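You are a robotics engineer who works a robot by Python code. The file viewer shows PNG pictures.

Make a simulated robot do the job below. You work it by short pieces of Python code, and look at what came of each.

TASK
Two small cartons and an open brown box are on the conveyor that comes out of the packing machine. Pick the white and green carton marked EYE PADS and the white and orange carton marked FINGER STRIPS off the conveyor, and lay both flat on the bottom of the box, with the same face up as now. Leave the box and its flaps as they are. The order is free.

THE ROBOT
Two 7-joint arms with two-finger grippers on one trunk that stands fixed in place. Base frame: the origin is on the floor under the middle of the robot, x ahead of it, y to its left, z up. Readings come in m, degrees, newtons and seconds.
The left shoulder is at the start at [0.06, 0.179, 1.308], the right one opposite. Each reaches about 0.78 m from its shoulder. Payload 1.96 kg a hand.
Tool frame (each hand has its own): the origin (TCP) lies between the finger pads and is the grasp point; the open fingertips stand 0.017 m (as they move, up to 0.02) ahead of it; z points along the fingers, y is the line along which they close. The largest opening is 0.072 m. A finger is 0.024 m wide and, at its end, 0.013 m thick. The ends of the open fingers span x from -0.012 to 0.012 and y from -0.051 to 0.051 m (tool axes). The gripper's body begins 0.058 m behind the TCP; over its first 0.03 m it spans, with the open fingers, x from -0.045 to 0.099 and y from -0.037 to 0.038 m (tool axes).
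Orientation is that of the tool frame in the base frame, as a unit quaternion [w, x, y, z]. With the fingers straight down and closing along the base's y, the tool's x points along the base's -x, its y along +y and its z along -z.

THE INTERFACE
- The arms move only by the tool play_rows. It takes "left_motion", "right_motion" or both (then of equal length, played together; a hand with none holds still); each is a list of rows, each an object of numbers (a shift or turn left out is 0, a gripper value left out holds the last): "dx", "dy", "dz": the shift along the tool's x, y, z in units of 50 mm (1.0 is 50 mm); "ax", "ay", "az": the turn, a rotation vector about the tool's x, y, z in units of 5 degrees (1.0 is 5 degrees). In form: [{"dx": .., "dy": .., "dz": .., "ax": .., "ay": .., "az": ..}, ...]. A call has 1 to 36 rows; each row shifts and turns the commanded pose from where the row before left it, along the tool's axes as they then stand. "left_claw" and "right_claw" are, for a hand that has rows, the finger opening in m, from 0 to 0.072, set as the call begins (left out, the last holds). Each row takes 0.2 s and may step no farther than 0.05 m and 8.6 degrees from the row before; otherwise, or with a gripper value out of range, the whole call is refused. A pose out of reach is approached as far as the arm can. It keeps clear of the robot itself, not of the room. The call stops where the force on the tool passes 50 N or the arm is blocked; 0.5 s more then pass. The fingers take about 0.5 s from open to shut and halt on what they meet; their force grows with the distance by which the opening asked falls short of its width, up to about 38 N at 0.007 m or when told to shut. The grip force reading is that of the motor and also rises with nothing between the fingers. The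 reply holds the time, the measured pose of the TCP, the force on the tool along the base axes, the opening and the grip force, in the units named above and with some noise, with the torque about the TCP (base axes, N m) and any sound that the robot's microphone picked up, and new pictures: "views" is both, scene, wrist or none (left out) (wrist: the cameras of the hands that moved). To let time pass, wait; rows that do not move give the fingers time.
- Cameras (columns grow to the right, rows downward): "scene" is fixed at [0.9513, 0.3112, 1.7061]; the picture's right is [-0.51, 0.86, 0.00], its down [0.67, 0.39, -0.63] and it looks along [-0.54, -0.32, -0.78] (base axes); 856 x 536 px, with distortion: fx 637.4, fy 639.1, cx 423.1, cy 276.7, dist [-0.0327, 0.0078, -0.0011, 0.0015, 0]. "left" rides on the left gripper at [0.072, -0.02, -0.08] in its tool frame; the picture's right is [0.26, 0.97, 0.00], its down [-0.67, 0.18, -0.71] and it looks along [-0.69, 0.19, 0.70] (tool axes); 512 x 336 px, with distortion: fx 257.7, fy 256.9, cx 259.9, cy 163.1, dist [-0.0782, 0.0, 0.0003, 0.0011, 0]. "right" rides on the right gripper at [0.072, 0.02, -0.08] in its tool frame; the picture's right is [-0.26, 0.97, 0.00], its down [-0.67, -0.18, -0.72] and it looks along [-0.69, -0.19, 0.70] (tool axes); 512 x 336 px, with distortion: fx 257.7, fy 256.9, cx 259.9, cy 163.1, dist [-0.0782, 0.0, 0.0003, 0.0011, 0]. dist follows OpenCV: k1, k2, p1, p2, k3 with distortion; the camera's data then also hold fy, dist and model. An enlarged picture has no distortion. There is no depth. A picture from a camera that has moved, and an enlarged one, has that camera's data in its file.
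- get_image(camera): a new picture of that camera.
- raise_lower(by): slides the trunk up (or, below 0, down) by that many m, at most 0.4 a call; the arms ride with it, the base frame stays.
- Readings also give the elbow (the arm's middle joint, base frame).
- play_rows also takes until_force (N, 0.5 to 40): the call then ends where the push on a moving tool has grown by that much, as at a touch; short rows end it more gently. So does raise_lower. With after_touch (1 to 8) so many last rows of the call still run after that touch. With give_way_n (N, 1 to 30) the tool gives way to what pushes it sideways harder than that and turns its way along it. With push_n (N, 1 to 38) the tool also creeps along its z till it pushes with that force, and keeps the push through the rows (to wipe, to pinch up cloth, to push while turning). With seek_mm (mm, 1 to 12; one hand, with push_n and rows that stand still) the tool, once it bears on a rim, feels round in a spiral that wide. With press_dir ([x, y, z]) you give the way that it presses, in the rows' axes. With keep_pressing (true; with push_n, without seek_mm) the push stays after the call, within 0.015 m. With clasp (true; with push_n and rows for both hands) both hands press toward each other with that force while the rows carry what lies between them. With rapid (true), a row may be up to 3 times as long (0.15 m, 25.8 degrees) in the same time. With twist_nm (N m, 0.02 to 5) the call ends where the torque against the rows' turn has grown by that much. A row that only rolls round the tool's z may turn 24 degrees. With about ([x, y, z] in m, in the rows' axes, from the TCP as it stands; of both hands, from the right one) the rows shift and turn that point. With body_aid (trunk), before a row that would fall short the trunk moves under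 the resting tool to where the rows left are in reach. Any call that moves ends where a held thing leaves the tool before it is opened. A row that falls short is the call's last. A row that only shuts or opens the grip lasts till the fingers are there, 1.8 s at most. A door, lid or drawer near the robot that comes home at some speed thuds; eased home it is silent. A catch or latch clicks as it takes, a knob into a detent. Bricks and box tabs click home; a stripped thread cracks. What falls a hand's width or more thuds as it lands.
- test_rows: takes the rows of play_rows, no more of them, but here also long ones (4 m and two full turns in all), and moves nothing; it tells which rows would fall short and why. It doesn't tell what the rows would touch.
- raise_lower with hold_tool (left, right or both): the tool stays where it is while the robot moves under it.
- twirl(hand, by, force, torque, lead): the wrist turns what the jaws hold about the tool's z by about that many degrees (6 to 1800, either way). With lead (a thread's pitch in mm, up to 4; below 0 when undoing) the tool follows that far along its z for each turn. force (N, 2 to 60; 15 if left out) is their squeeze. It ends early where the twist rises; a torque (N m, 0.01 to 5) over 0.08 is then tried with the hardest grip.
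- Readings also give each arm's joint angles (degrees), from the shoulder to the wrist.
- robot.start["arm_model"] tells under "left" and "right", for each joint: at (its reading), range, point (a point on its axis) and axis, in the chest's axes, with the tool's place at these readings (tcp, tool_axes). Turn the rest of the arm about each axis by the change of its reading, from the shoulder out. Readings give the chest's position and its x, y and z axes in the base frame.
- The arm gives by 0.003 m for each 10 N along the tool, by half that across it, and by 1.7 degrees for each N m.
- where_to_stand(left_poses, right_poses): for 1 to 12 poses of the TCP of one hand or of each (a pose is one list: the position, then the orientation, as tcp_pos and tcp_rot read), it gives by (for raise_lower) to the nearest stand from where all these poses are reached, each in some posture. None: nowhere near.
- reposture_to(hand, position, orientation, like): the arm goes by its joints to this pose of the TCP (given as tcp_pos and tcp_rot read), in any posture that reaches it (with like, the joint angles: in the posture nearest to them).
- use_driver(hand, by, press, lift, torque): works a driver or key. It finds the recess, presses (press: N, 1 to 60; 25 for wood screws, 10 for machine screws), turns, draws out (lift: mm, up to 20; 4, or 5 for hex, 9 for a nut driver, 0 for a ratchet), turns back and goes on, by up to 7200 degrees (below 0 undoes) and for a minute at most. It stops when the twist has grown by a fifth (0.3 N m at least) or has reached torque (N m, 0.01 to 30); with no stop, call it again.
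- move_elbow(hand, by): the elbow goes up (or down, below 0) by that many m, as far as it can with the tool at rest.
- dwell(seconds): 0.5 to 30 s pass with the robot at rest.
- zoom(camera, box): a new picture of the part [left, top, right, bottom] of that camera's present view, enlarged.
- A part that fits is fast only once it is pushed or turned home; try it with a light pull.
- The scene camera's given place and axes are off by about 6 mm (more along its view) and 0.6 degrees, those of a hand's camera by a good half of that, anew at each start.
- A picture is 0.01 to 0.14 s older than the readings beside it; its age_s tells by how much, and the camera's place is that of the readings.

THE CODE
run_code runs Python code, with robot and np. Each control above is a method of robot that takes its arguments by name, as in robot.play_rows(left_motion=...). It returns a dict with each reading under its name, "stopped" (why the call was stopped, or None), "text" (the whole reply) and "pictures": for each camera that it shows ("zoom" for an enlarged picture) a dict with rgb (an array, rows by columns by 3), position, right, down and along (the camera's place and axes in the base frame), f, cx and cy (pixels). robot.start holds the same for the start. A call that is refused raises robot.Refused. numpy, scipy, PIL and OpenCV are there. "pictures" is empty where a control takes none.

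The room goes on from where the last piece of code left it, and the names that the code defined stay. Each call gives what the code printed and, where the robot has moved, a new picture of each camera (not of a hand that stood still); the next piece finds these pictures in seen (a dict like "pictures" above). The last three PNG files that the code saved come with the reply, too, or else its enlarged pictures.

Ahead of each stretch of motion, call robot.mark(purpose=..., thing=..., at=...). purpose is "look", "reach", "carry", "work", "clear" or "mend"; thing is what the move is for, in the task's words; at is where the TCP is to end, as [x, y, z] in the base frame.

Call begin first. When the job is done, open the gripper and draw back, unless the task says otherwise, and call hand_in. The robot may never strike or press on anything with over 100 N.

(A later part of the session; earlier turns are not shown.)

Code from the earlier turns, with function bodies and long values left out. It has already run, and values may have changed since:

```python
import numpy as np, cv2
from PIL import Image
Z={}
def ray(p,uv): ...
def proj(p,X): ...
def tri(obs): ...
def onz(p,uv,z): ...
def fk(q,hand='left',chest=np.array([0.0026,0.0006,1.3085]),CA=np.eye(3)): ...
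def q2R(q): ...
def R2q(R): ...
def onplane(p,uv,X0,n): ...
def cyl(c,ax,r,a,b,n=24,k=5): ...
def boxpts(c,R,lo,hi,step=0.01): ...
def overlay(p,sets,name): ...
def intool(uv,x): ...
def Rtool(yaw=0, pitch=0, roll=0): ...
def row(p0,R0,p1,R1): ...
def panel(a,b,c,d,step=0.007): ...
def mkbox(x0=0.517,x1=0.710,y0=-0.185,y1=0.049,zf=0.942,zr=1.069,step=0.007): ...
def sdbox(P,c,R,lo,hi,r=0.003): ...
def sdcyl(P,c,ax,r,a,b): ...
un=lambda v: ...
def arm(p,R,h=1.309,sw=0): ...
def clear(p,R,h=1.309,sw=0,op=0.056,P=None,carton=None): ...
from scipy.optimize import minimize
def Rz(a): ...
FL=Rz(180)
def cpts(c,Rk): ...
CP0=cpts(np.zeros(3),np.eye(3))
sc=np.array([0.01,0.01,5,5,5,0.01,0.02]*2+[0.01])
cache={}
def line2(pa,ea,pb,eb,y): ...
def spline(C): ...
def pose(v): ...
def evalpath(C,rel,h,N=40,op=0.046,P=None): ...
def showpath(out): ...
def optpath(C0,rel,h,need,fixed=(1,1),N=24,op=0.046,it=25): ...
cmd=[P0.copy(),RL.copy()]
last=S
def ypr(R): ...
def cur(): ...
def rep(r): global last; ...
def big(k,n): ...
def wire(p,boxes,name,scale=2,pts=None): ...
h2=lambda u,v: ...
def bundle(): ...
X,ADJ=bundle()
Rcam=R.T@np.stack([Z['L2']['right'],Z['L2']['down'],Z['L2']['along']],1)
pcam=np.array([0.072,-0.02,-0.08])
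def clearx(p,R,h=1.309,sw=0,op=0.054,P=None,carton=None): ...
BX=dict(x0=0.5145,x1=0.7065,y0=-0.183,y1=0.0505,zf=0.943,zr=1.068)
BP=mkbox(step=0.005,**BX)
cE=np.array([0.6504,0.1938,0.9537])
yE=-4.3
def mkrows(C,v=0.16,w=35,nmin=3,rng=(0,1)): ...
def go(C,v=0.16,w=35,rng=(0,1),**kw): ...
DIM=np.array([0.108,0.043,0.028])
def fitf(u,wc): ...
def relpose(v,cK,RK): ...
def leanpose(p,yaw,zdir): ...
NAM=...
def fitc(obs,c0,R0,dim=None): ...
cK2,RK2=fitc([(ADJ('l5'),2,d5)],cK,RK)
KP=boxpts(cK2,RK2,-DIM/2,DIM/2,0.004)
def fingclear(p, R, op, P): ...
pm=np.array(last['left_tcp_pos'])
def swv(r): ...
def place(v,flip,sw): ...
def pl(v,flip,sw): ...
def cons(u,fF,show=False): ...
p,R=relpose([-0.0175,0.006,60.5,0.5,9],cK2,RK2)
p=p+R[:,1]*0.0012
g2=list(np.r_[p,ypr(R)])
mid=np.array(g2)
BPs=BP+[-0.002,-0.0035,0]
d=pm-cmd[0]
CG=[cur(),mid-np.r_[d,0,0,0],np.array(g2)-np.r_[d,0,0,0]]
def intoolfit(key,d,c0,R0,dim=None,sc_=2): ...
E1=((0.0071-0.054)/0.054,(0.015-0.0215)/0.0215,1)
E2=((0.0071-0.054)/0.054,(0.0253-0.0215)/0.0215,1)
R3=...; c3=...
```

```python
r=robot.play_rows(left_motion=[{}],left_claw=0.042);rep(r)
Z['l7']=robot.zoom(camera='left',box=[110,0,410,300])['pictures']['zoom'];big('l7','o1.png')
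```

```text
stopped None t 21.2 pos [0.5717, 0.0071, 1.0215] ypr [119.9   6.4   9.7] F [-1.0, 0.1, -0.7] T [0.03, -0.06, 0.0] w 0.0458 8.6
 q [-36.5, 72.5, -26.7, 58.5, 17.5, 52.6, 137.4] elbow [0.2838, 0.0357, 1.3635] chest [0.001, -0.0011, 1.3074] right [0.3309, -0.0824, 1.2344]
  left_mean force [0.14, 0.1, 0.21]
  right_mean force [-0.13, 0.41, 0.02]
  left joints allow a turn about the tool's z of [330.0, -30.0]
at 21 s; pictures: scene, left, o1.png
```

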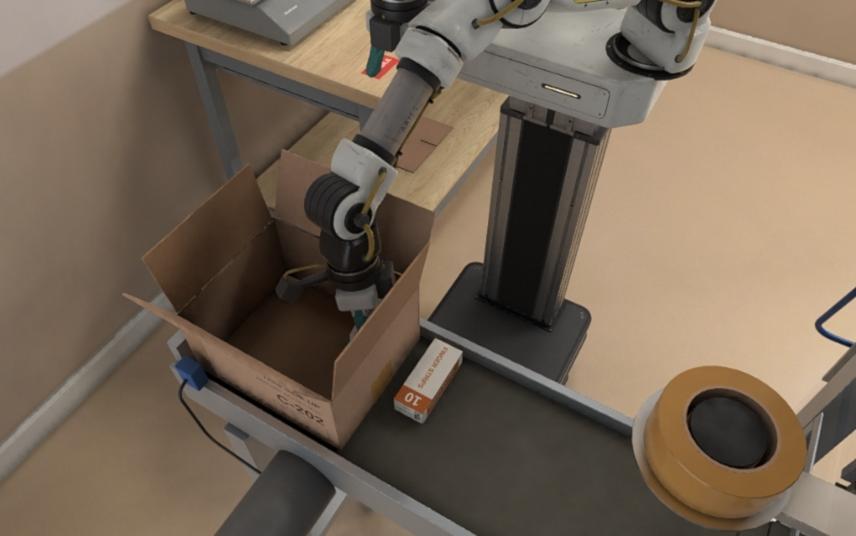

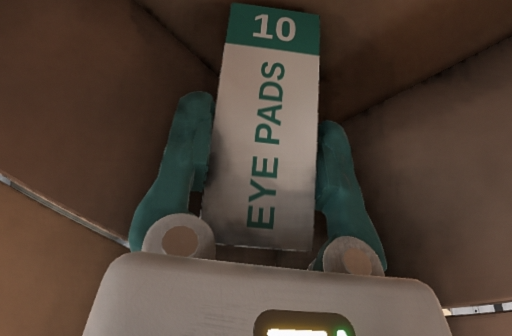

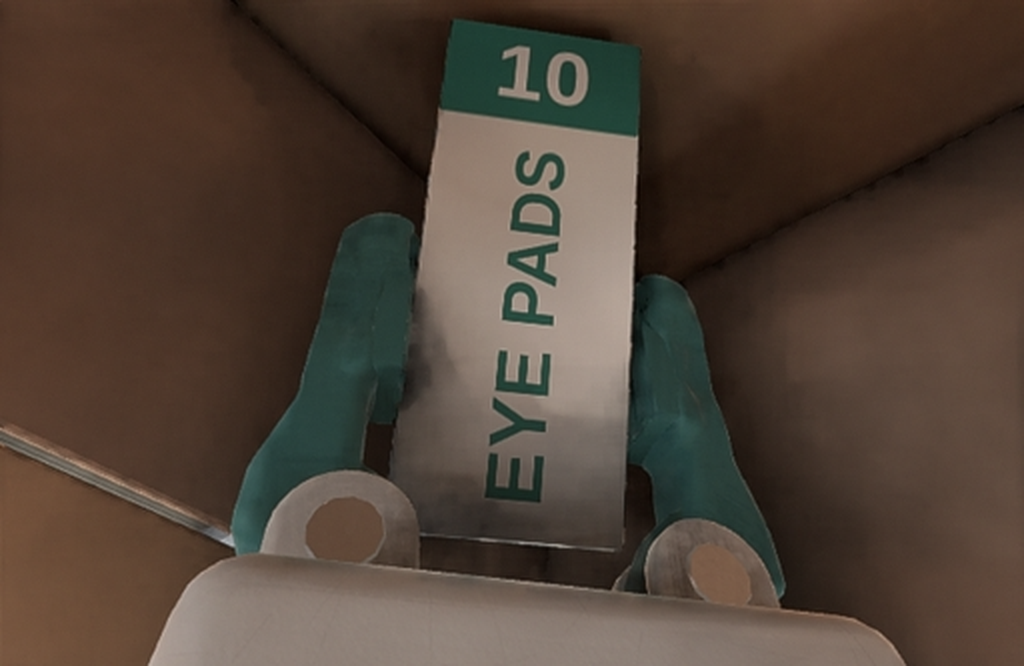

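```python
c4,R4,rel=intoolfit('l7',{'A':(623,549),'C':(454,18),'D':(640,46),'Cg':(439,109),'Dg':(638,137),E1:(540,504),E2:(484,499)},c3,R3)
Rfin=Rtool(-61,25,-2)@FL
def lowedge(p,R,rel):
    c=p+R@rel[0];Rk=R@rel[1];return [c+Rk@(np.array(NAM[k])*DIM/2) for k in('Cb','Db','C','D')]
e=np.mean(lowedge(np.zeros(3),Rfin,rel)[:2],0)
tgt=np.array([0.633,-0.105,0.943])+Rz(-61)[:,0]*(0.054-0.014)
pT=tgt-e;print('touch TCP',pT,lowedge(pT,Rfin,rel))
hov=list(np.r_[pT+[0,0,0.022],ypr(Rfin)]);c0=np.array(cur())
m1=c0+[0.004,-0.012,0.016,0,0,0];m2=(c0+2*np.array(hov))/3;m2[2]=1.037
CH=[list(c0),m1,m2,hov]
showpath(evalpath(CH,rel,1.308,12,P=BP))
print([round(min(x[2] for x in lowedge(*pose(v),rel)),3) for v in spline(CH)(np.linspace(0,1,12))])
rows,p,R=mkrows(CH,0.08,20);rows.append(row(p,R,pT,R));rows.append(row(pT,R,[0.621,-0.082,0.965],R));print(len(rows),robot.test_rows(left_motion=rows)['text'])
print(clearx([0.621,-0.082,0.967],Rfin,1.308,-30,P=BP))
```

```text
rms 0.73 [0.5724 0.0062 1.0041] [-35.   62.2  18.9]
TCP in carton [-0.0154  0.0005  0.0072] rel ypr [-2.7 58.3 -7.8] pad top ends [-0.0277 -0.0014  0.0252] [-0.0371  0.0011  0.01  ]
touch TCP [ 0.6283 -0.1005  0.9988] [array([ 0.6699, -0.1275,  0.9419]), array([ 0.6349, -0.1525,  0.9441]), array([ 0.6798, -0.1394,  0.9652]), array([ 0.6449, -0.1643,  0.9674])]
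[0.569 0.006 1.021] [120.   6.  10.] [('carton', 4), ('body', 8)] j6 52 j7 152 d 0.543
[0.571 0.001 1.025] [120.   6.  10.] [('carton', 8), ('body', 11)] j6 53 j7 152 d 0.545
[ 0.574 -0.005  1.028] [120.   5.   9.] [('carton', 14), ('body', 15)] j6 53 j7 151 d 0.546
[ 0.579 -0.013  1.031] [120.   2.   9.] [('body', 19), ('carton', 19)] j6 52 j7 150 d 0.548
[ 0.584 -0.023  1.032] [120.  -0.   8.] [('body', 23), ('carton', 24)] j6 50 j7 148 d 0.55
[ 0.59  -0.033  1.033] [120.  -4.   7.] [('body', 28), ('carton', 30)] j6 49 j7 145 d 0.553
[ 0.596 -0.044  1.033] [120.  -7.   6.] [('body', 33), ('fing', 36)] j6 47 j7 142 d 0.556
[ 0.603 -0.056  1.032] [119. -11.   5.] [('body', 37), ('fing', 41)] j6 46 j7 139 d 0.559
[ 0.61  -0.068  1.03 ] [119. -15.   5.] [('body', 42), ('carton', 44)] j6 44 j7 136 d 0.563
[ 0.616 -0.079  1.028] [119. -18.   4.] [('carton', 37), ('body', 47)] j6 43 j7 133 d 0.567
[ 0.623 -0.09   1.025] [119. -22.   3.] [('carton', 28), ('fing', 41)] j6 43 j7 130 d 0.572
[ 0.628 -0.1    1.021] [119. -25.   2.] [('carton', 16), ('fing', 35)] j6 43 j7 128 d 0.577
[np.float64(0.947), np.float64(0.951), np.float64(0.955), np.float64(0.958), np.float64(0.96), np.float64(0.963), np.float64(0.965), np.float64(0.966), np.float64(0.967), np.float64(0.967), np.float64(0.966), np.float64(0.964)]
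17 every row is in reach
({'tube': 0.012622337669685181, 'brk': 0.025112989760189067, 'wrist': 0.035263883821053575, 'w2': 0.0462465611610292, 'flange': 0.044514107445243783, 'body': 0.04353866331331889, 'motor': 0.05099168917504086, 'fing': 0.039186766205907, 'cam': 0.034054122772610364}, {'W': array([ 0.5773, -0.0154,  1.1373]), 'E': array([0.303 , 0.0593, 1.2729]), 'f': array([-0.8415,  0.168 ,  0.5134]), 'ax': array([-0.0428,  0.9267, -0.3735]), 'j6': np.float64(43.924187824292524), 'j7': np.float64(113.48402672589535), 'd': np.float64(0.5773074336207201)})
at 21 s; pictures: scene
```

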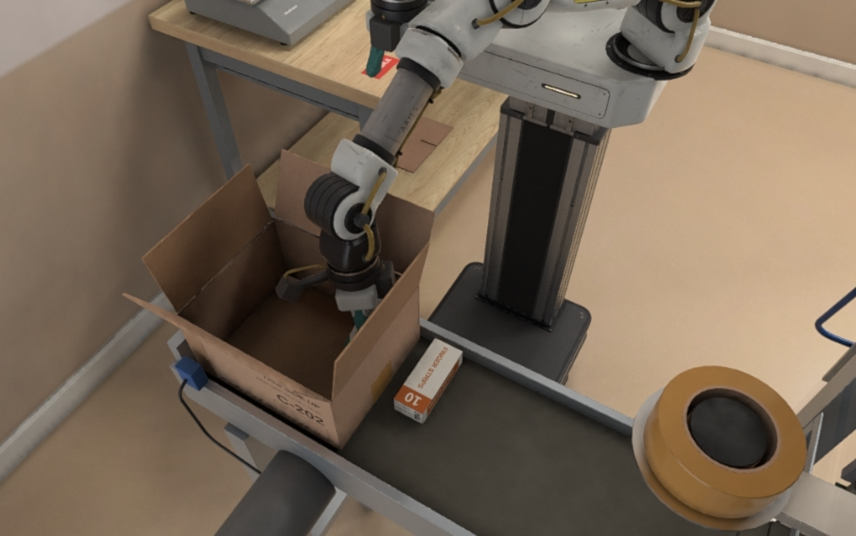

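```python
robot.mark(purpose='mend',thing='white and green carton marked EYE PADS',at=[0.621,-0.084,0.969])
r=go(CH,v=0.08,w=20)
Z['l8']=robot.zoom(camera='left',box=[110,0,410,300])['pictures']['zoom'];big('l8','o1.png')
Z['s8']=robot.zoom(camera='scene',box=[210,230,390,390])['pictures']['zoom'];Image.fromarray(Z['s8']['rgb']).save('o2.png')
print(swv(r))
```

```text
15 rows; aim [  0.6283  -0.1005   1.0208 119.     -25.       2.    ]
stopped None t 24.5 pos [0.6289, -0.0993, 1.0208] ypr [119.1 -24.8   2.1] F [-0.9, -0.1, -0.4] T [-0.02, -0.01, 0.03] w 0.0452 10.3
 q [-24.9, 82.4, -8.7, 36.2, 31.5, 43.5, 124.2] elbow [0.3061, 0.0733, 1.3109] chest [0.0012, -0.0012, 1.3074] right [0.3308, -0.0824, 1.2345]
  left joints allow a turn about the tool's z of [320.0, -50.0]
-6
at 25 s; pictures: scene, left, o1.png, o2.png
```

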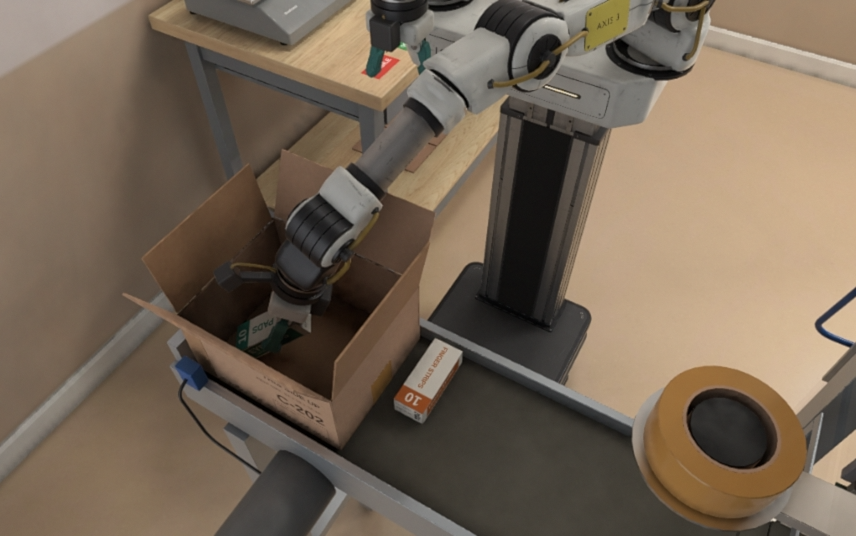

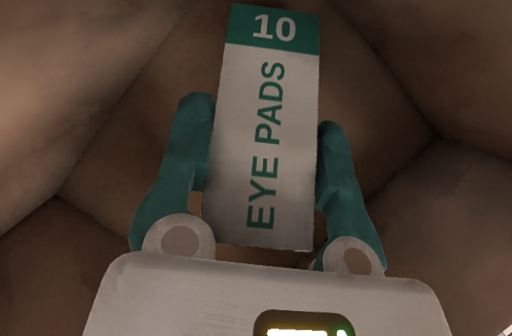

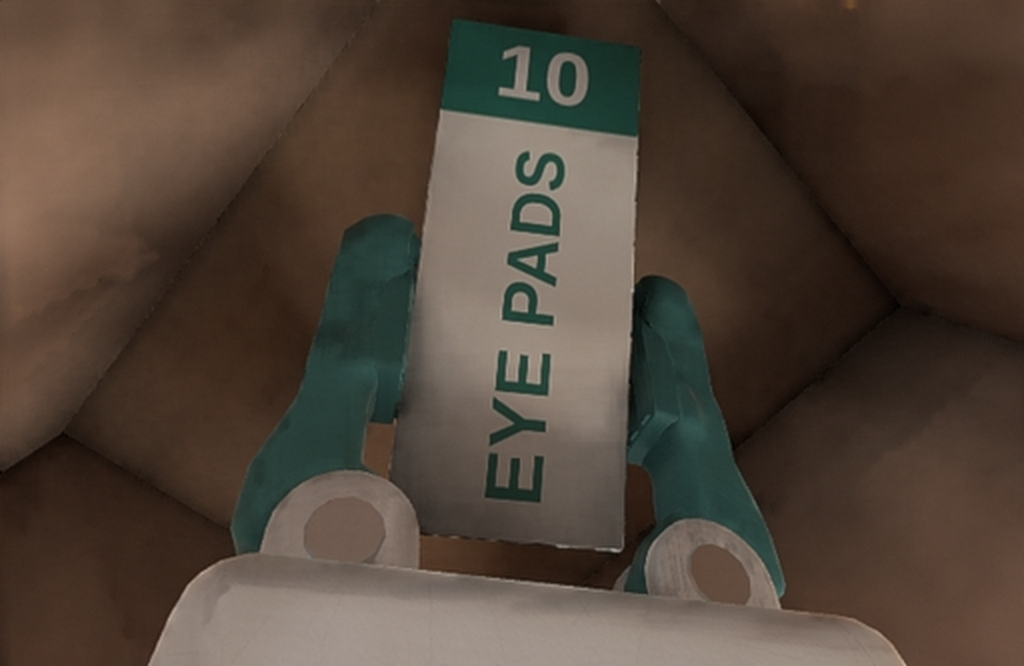

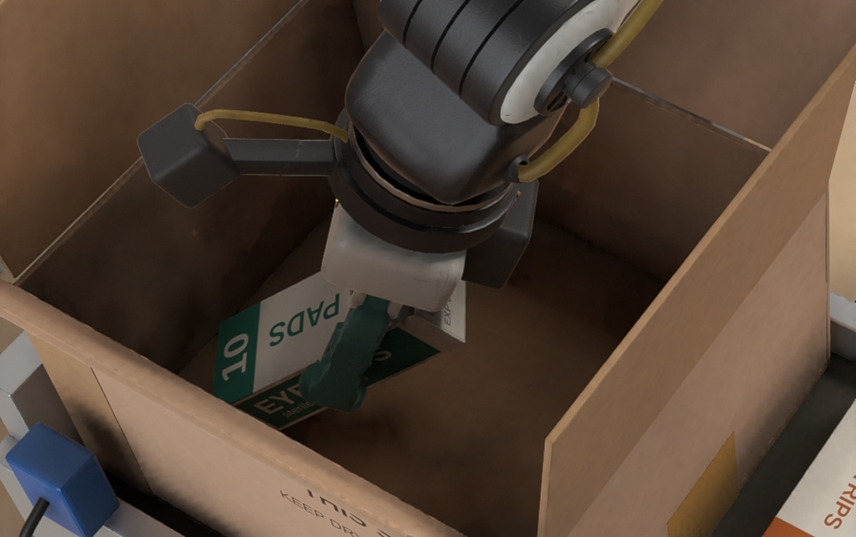

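```python
o=list(ypr(Rfin))
CD=[cur(),[0.6283,-0.1005,1.0]+o,[0.625,-0.094,0.99]+o,[0.6205,-0.086,0.968]+o]
showpath(evalpath(CD,None,1.308,5,P=BP))
r=go(CD,v=0.05,until_force=6)
Z['l9']=robot.zoom(camera='left',box=[110,0,410,300])['pictures']['zoom'];big('l9','o1.png')
Z['s9']=robot.zoom(camera='scene',box=[210,170,450,400])['pictures']['zoom'];Image.fromarray(Z['s9']['rgb']).save('o2.png')
Z['r9']=robot.zoom(camera='right',box=[300,130,512,300])['pictures']['zoom'];big('r9','o3.png')
print(swv(r))
```

```text
[ 0.628 -0.1    1.021] [119. -25.   2.] [('fing', 35), ('cam', 49)] j6 43 j7 128 d 0.577
[ 0.628 -0.099  1.007] [119. -25.   2.] [('fing', 36), ('cam', 43)] j6 43 j7 127 d 0.579
[ 0.626 -0.096  0.995] [119. -25.   2.] [('fing', 38), ('tube', 39)] j6 42 j7 127 d 0.579
[ 0.624 -0.092  0.983] [119. -25.   2.] [('tube', 30), ('cam', 36)] j6 40 j7 125 d 0.579
[ 0.62  -0.086  0.968] [119. -25.   2.] [('tube', 19), ('brk', 32)] j6 39 j7 124 d 0.578
9 rows; aim [  0.6205  -0.086    0.968  119.     -25.       2.    ]
stopped stopped in row 5 (left hand): the force on the tool changed by as much as was asked; the commanded pose now lies on the row's line, as far along as the tool got t 26.4 pos [0.6295, -0.0971, 1.0013] ypr [118.9 -25.    2.5] F [-0.6, 0.8, -0.6] T [-0.01, -0.01, -0.02] w 0.0443 7.9
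 q [-24.5, 85.9, -8.5, 33.1, 31.5, 42.7, 124.1] elbow [0.3092, 0.0701, 1.292] chest [0.0018, -0.0, 1.307] right [0.3311, -0.0817, 1.2348]
  left joints allow a turn about the tool's z of [310.0, -50.0]
  stopped in row 5 (left hand) the force on the tool changed by as much as was asked; the commanded pose now lies on the row's line, as far along as the tool got
-10
at 26 s; pictures: scene, left, o1.png, o2.png, o3.png
```

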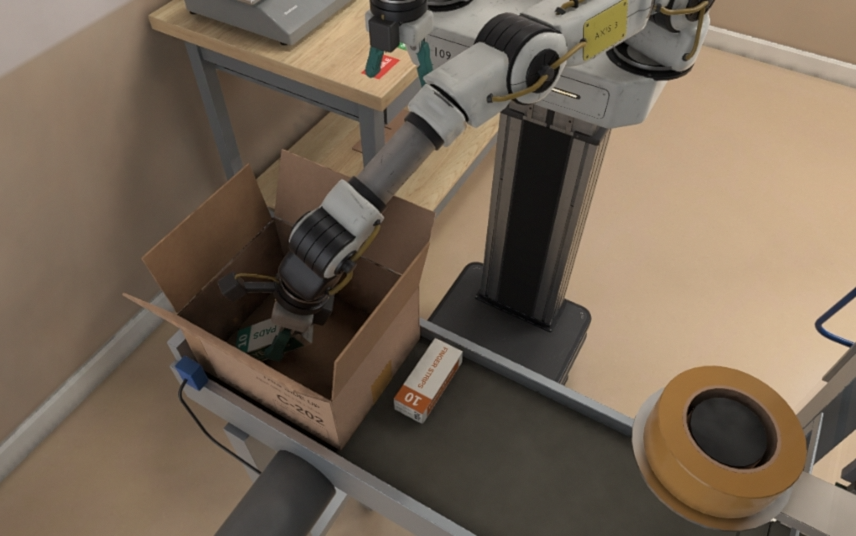

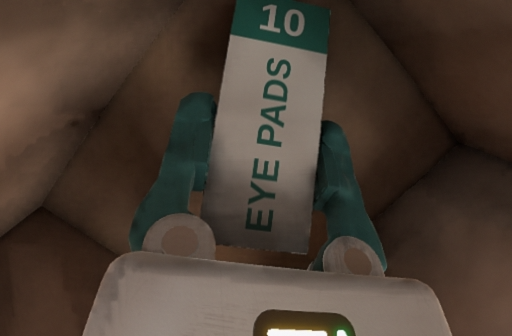

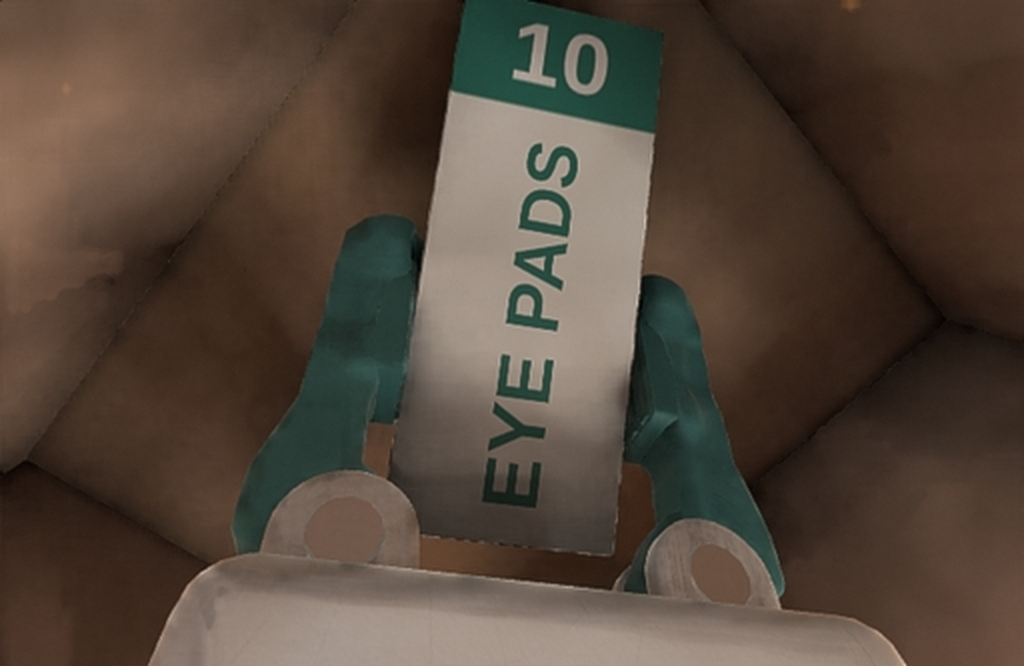

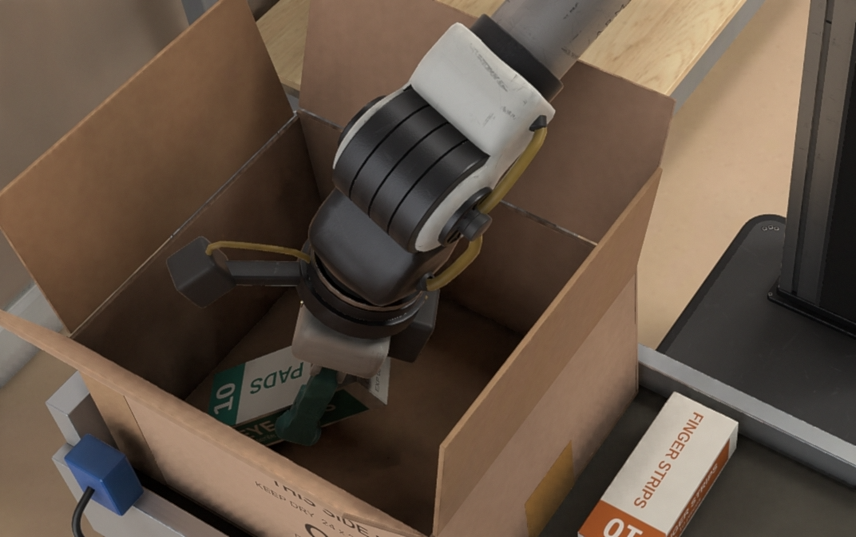

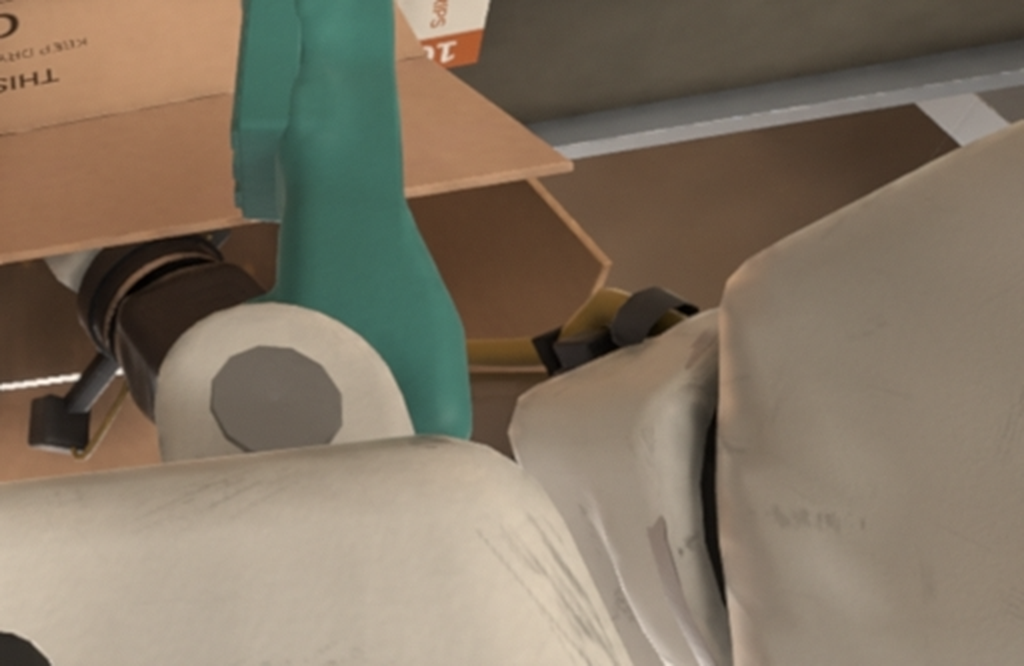

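```python
pm=np.array(last['left_tcp_pos']);Rm=q2R(last['left_tcp_rot'])
c5,R5,rel=intoolfit('l9',{'A':(613,556),'D':(664,30),'Cg':(449,90),'Dg':(655,134),E1:(537,509),E2:(482,502)},pm+Rm@rel[0],Rm@rel[1])
print(np.array(lowedge(pm,Rm,rel)))
print(clearx(pm,Rm,1.307,-10,P=BP,carton=(c5,R5))[0])
for k,a,b in(('l8',(65,434),(899,303)),('l9',(26,461),(946,317))):
    print(onz(ADJ(k),h2(*a),0.943),onz(ADJ(k),h2(*b),0.943),onz(ADJ(k),h2(*a),0.947),onz(ADJ(k),h2(*b),0.947))
wire(ADJ('s9'),[(c5,R5,-DIM/2,DIM/2)],'o1.png',pts=mkbox(step=0.5,**BX))
```

```text
rms 0.47 [ 0.6348 -0.1083  0.9899] [-57.5  27.5  -0.4]
TCP in carton [-0.0151  0.0008  0.006 ] rel ypr [-1.8 52.4 -4.2] pad top ends [-0.0255 -0.0003  0.0253] [-0.0364  0.0011  0.0111]
[[ 0.6746 -0.1302  0.9516]
 [ 0.6383 -0.1532  0.9519]
 [ 0.6816 -0.141   0.9764]
 [ 0.6453 -0.164   0.9767]]
{'tube': 0.042239656902853605, 'brk': 0.04997878982876532, 'wrist': 0.05716991877731056, 'w2': 0.06750098016990554, 'flange': 0.05875281519912906, 'body': 0.04794576474177776, 'motor': 0.05913584521147343, 'fing': 0.030602954695404555, 'cam': 0.040162204508070176, 'carton': 0.014827005851988212}
[0.7042 0.0454 0.943 ] [ 0.5135 -0.1891  0.943 ] [0.7032 0.0417 0.947 ] [ 0.5167 -0.1875  0.947 ]
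[0.7051 0.0468 0.943 ] [ 0.5139 -0.1888  0.943 ] [0.704  0.0426 0.947 ] [ 0.5175 -0.1871  0.947 ]
at 26 s; pictures: o1.png
```

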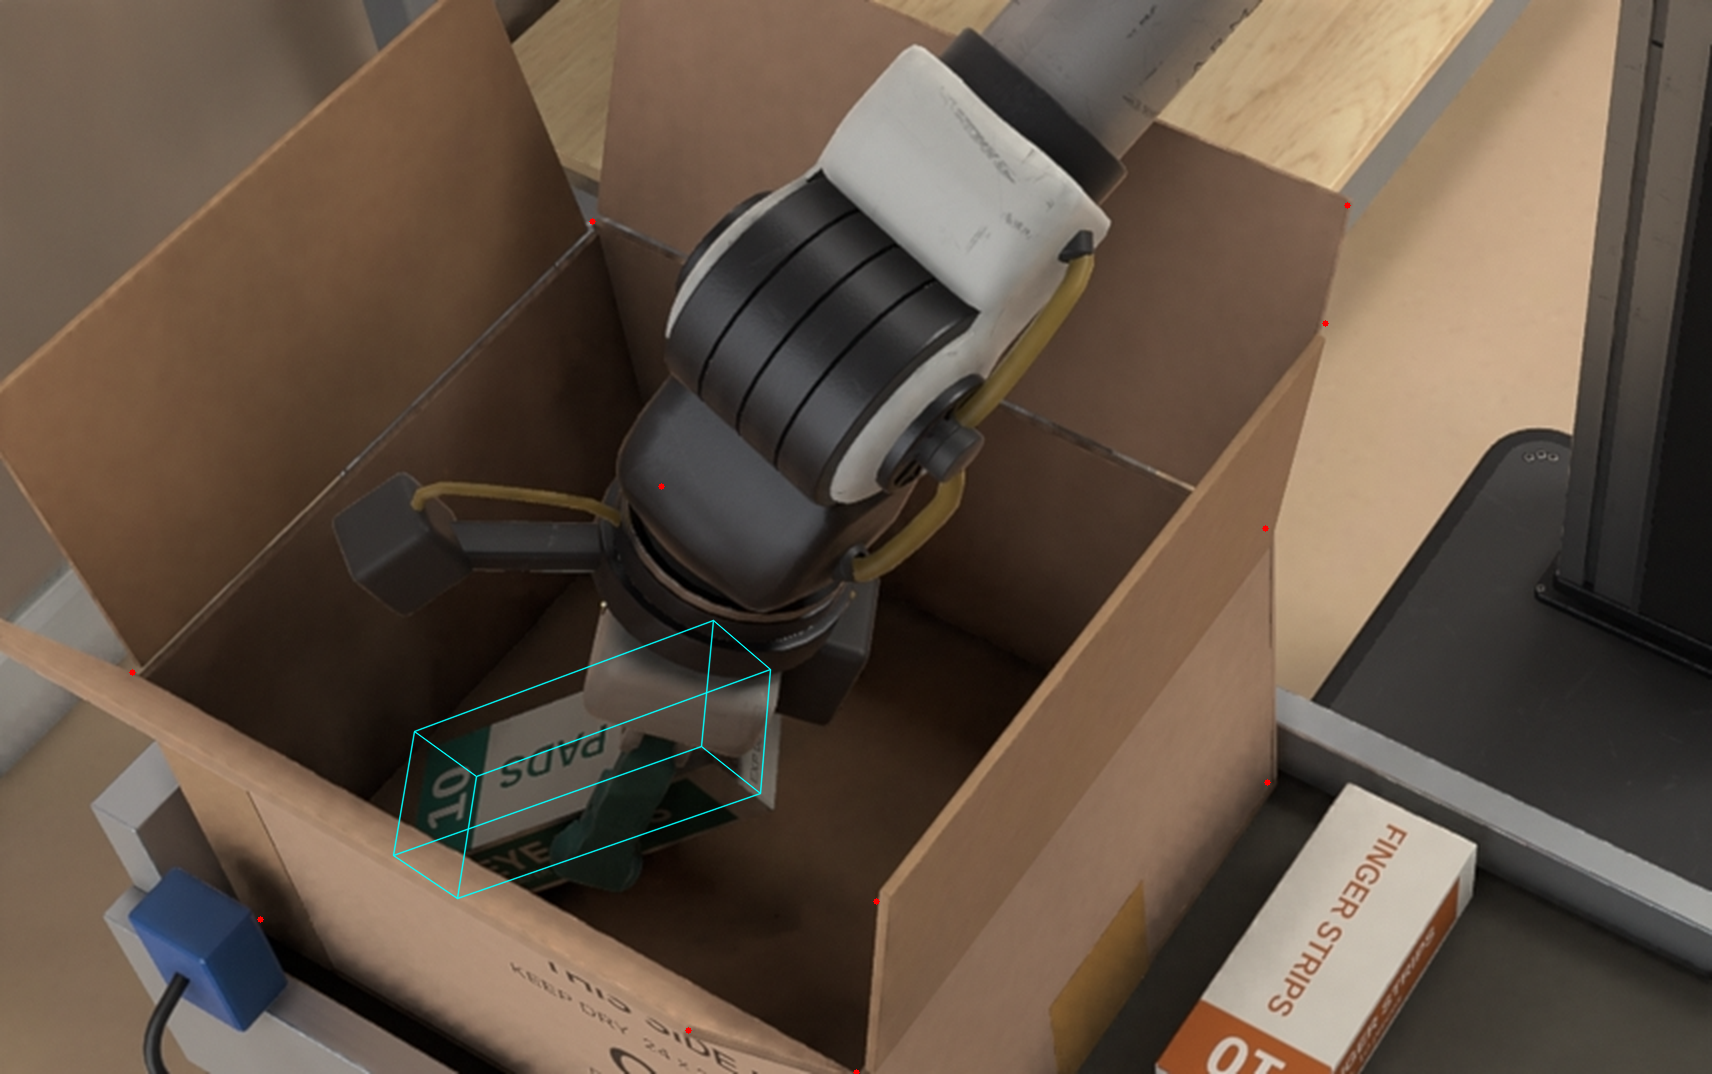

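```python
CD=[cur(),[0.6265,-0.093,0.987]+o,[0.6225,-0.0865,0.970]+o]
r=go(CD,v=0.05,until_force=13)
Z['l10']=robot.zoom(camera='left',box=[110,0,410,300])['pictures']['zoom'];big('l10','o1.png')
Z['s10']=robot.zoom(camera='scene',box=[210,170,450,400])['pictures']['zoom'];Image.fromarray(Z['s10']['rgb']).save('o2.png')
```

```text
7 rows; aim [  0.6225  -0.0865   0.97   119.     -25.       2.    ]
stopped None t 28.4 pos [0.6209, -0.087, 0.9707] ypr [119.2 -24.9   1.5] F [-0.6, 1.2, 1.8] T [-0.12, 0.04, -0.02] w 0.0443 7.2
 q [-23.2, 88.4, -6.9, 34.2, 32.4, 40.3, 121.2] elbow [0.3105, 0.0783, 1.2816] chest [0.0013, 0.0005, 1.3071] right [0.3308, -0.0813, 1.2344]
  left joints allow a turn about the tool's z of [310.0, -50.0]
at 28 s; pictures: scene, left, o1.png, o2.png
```

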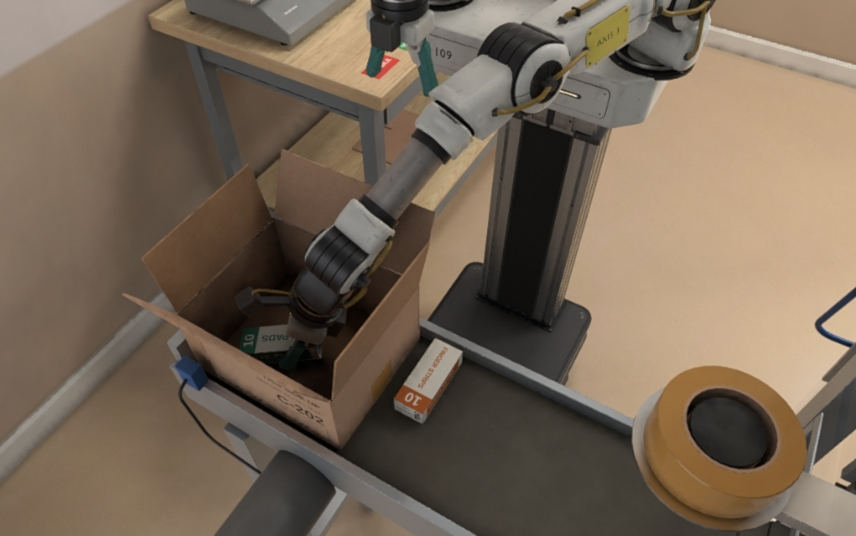

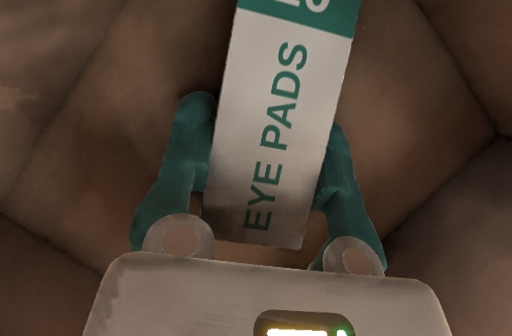

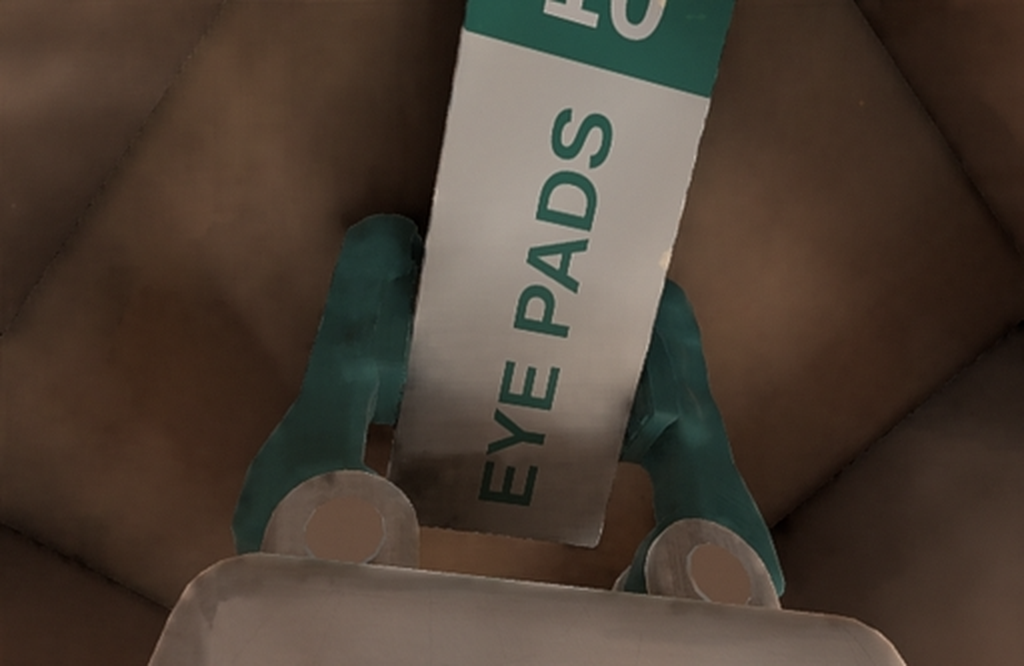

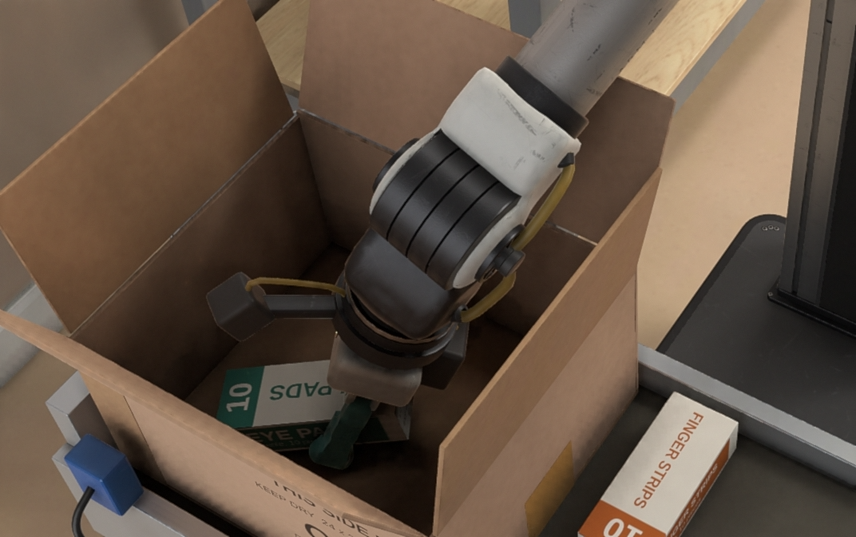

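```python
pm=np.array(last['left_tcp_pos']);Rm=q2R(last['left_tcp_rot'])
c6,R6,rel=intoolfit('l10',{'A':(598,548),'Cg':(463,28),'Dg':(711,97),E1:(531,508),E2:(478,500)},pm+Rm@rel[0],Rm@rel[1])
print(np.array(lowedge(pm,Rm,rel)))
robot.mark(purpose='clear',thing='white and green carton marked EYE PADS',at=[float(x) for x in cmd[0]])
r=robot.play_rows(left_motion=[{}],left_claw=0.056);rep(r)
Z['l11']=robot.zoom(camera='left',box=[110,0,410,300])['pictures']['zoom'];big('l11','o1.png')
Z['s11']=robot.zoom(camera='scene',box=[210,170,450,400])['pictures']['zoom'];Image.fromarray(Z['s11']['rgb']).save('o2.png')
```

```text
rms 0.43 [ 0.6285 -0.1032  0.9689] [-59.7   9.9   0.8]
TCP in carton [-0.018   0.0007 -0.0004] rel ypr [-0.8 34.8 -0.8] pad top ends [-0.022   0.0005  0.0211] [-0.0368  0.0008  0.0109]
[[ 0.6736 -0.1357  0.9453]
 [ 0.6364 -0.1573  0.9447]
 [ 0.6757 -0.1401  0.9729]
 [ 0.6384 -0.1616  0.9722]]
stopped None t 29.2 pos [0.621, -0.0874, 0.9703] ypr [119.2 -25.    1.4] F [0.5, 0.5, 1.3] T [0.03, -0.01, 0.0] w 0.0564 0.1
 q [-23.2, 88.5, -6.9, 34.1, 32.4, 40.3, 121.3] elbow [0.3087, 0.077, 1.2816] chest [0.0017, 0.0002, 1.3071] right [0.331, -0.0816, 1.2344]
  left_mean force [-0.22, 0.07, 0.4]
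  right_mean force [-0.07, 0.2, 0.06]
  left joints allow a turn about the tool's z of [310.0, -50.0]
at 29 s; pictures: scene, left, o1.png, o2.png
```

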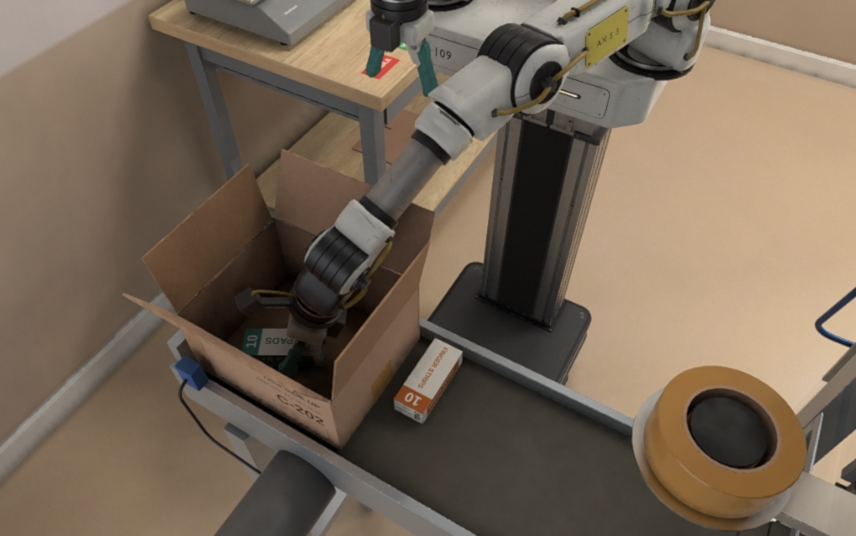

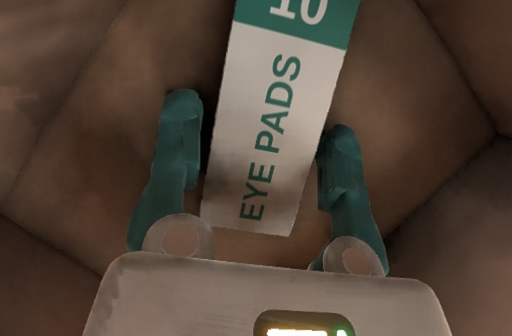

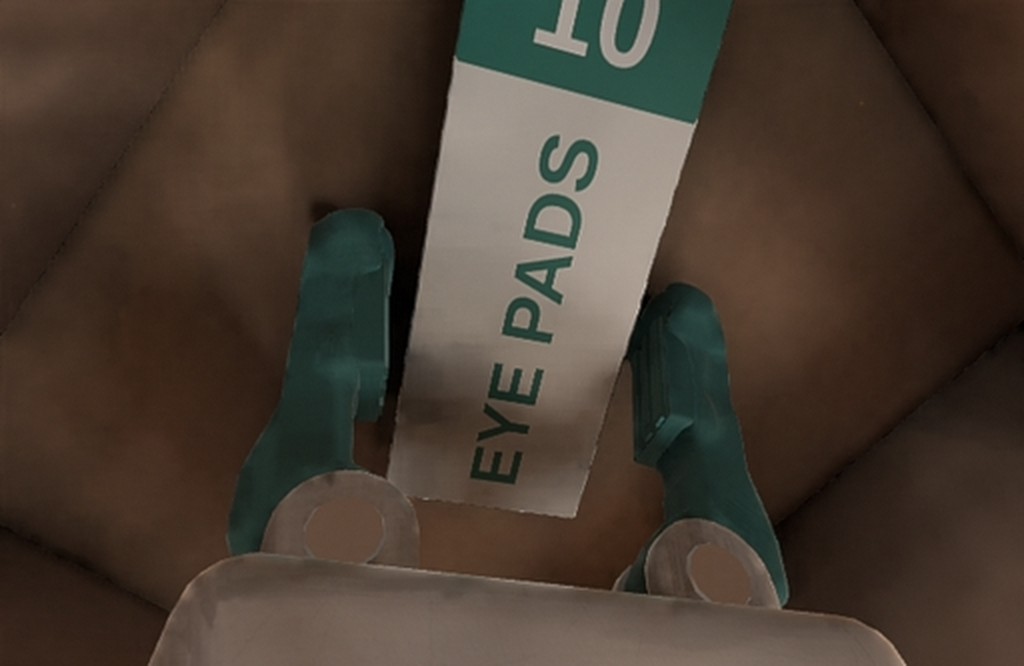

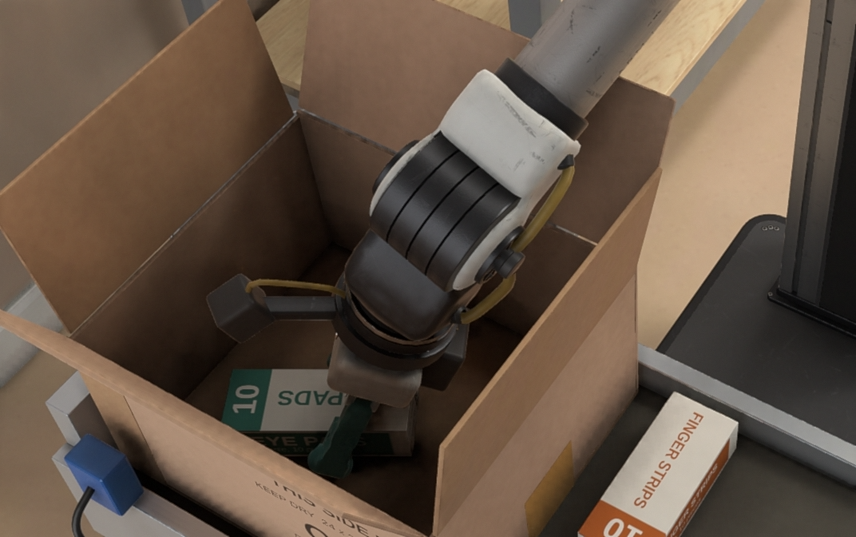

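```python
cEf,REf,_=intoolfit('l11',{'A':(577,518),'Cg':(454,59),'Dg':(696,125),E1:(514,486),E2:(469,480)},c6,R6)
cg,Rg,relg=intoolfit('Lg',dict(Ab=(468,72),Bb=(701,134),B=(706,278),A=(440,219),D=(414,372),C=(532,390),Dg=(416,358),Cg=(549,376)),cE,Rz(yE))
print(relg[0])
# side view of the finger in the scene picture taken after the fall
Z['s12']=robot.zoom(camera='scene',box=[268,335,328,385])['pictures']['zoom']
im=Z['s12']['rgb'].astype(float);Image.fromarray(np.clip((im/120)**0.7*255,0,255).astype(np.uint8)).save('o1.png')
Z['rf']=robot.zoom(camera='right',box=[140,120,240,230])['pictures']['zoom'];big('rf','o2.png')
Z['rs']=robot.zoom(camera='scene',box=[355,40,455,100])['pictures']['zoom'];Image.fromarray(Z['rs']['rgb']).save('o3.png')
```

```text
rms 0.8 [ 0.628  -0.1012  0.9617] [-59.6  -0.1   1.8]
TCP in carton [-0.0154  0.0004  0.0096] rel ypr [-1.2 24.8  0.4] pad top ends [-0.0156  0.0006  0.0315] [-0.032   0.0008  0.024 ]
rms 0.78 [0.6513 0.1954 0.9544] [-4.  -0.7 -0.5]
TCP in carton [-0.0211 -0.0014  0.0116] rel ypr [-180.   -26.4    0.8] pad top ends [-0.0381 -0.0016  0.0255] [-0.0219 -0.0017  0.0335]
[-0.0138  0.0012  0.0197]
at 29 s; pictures: o1.png, o2.png, o3.png
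```

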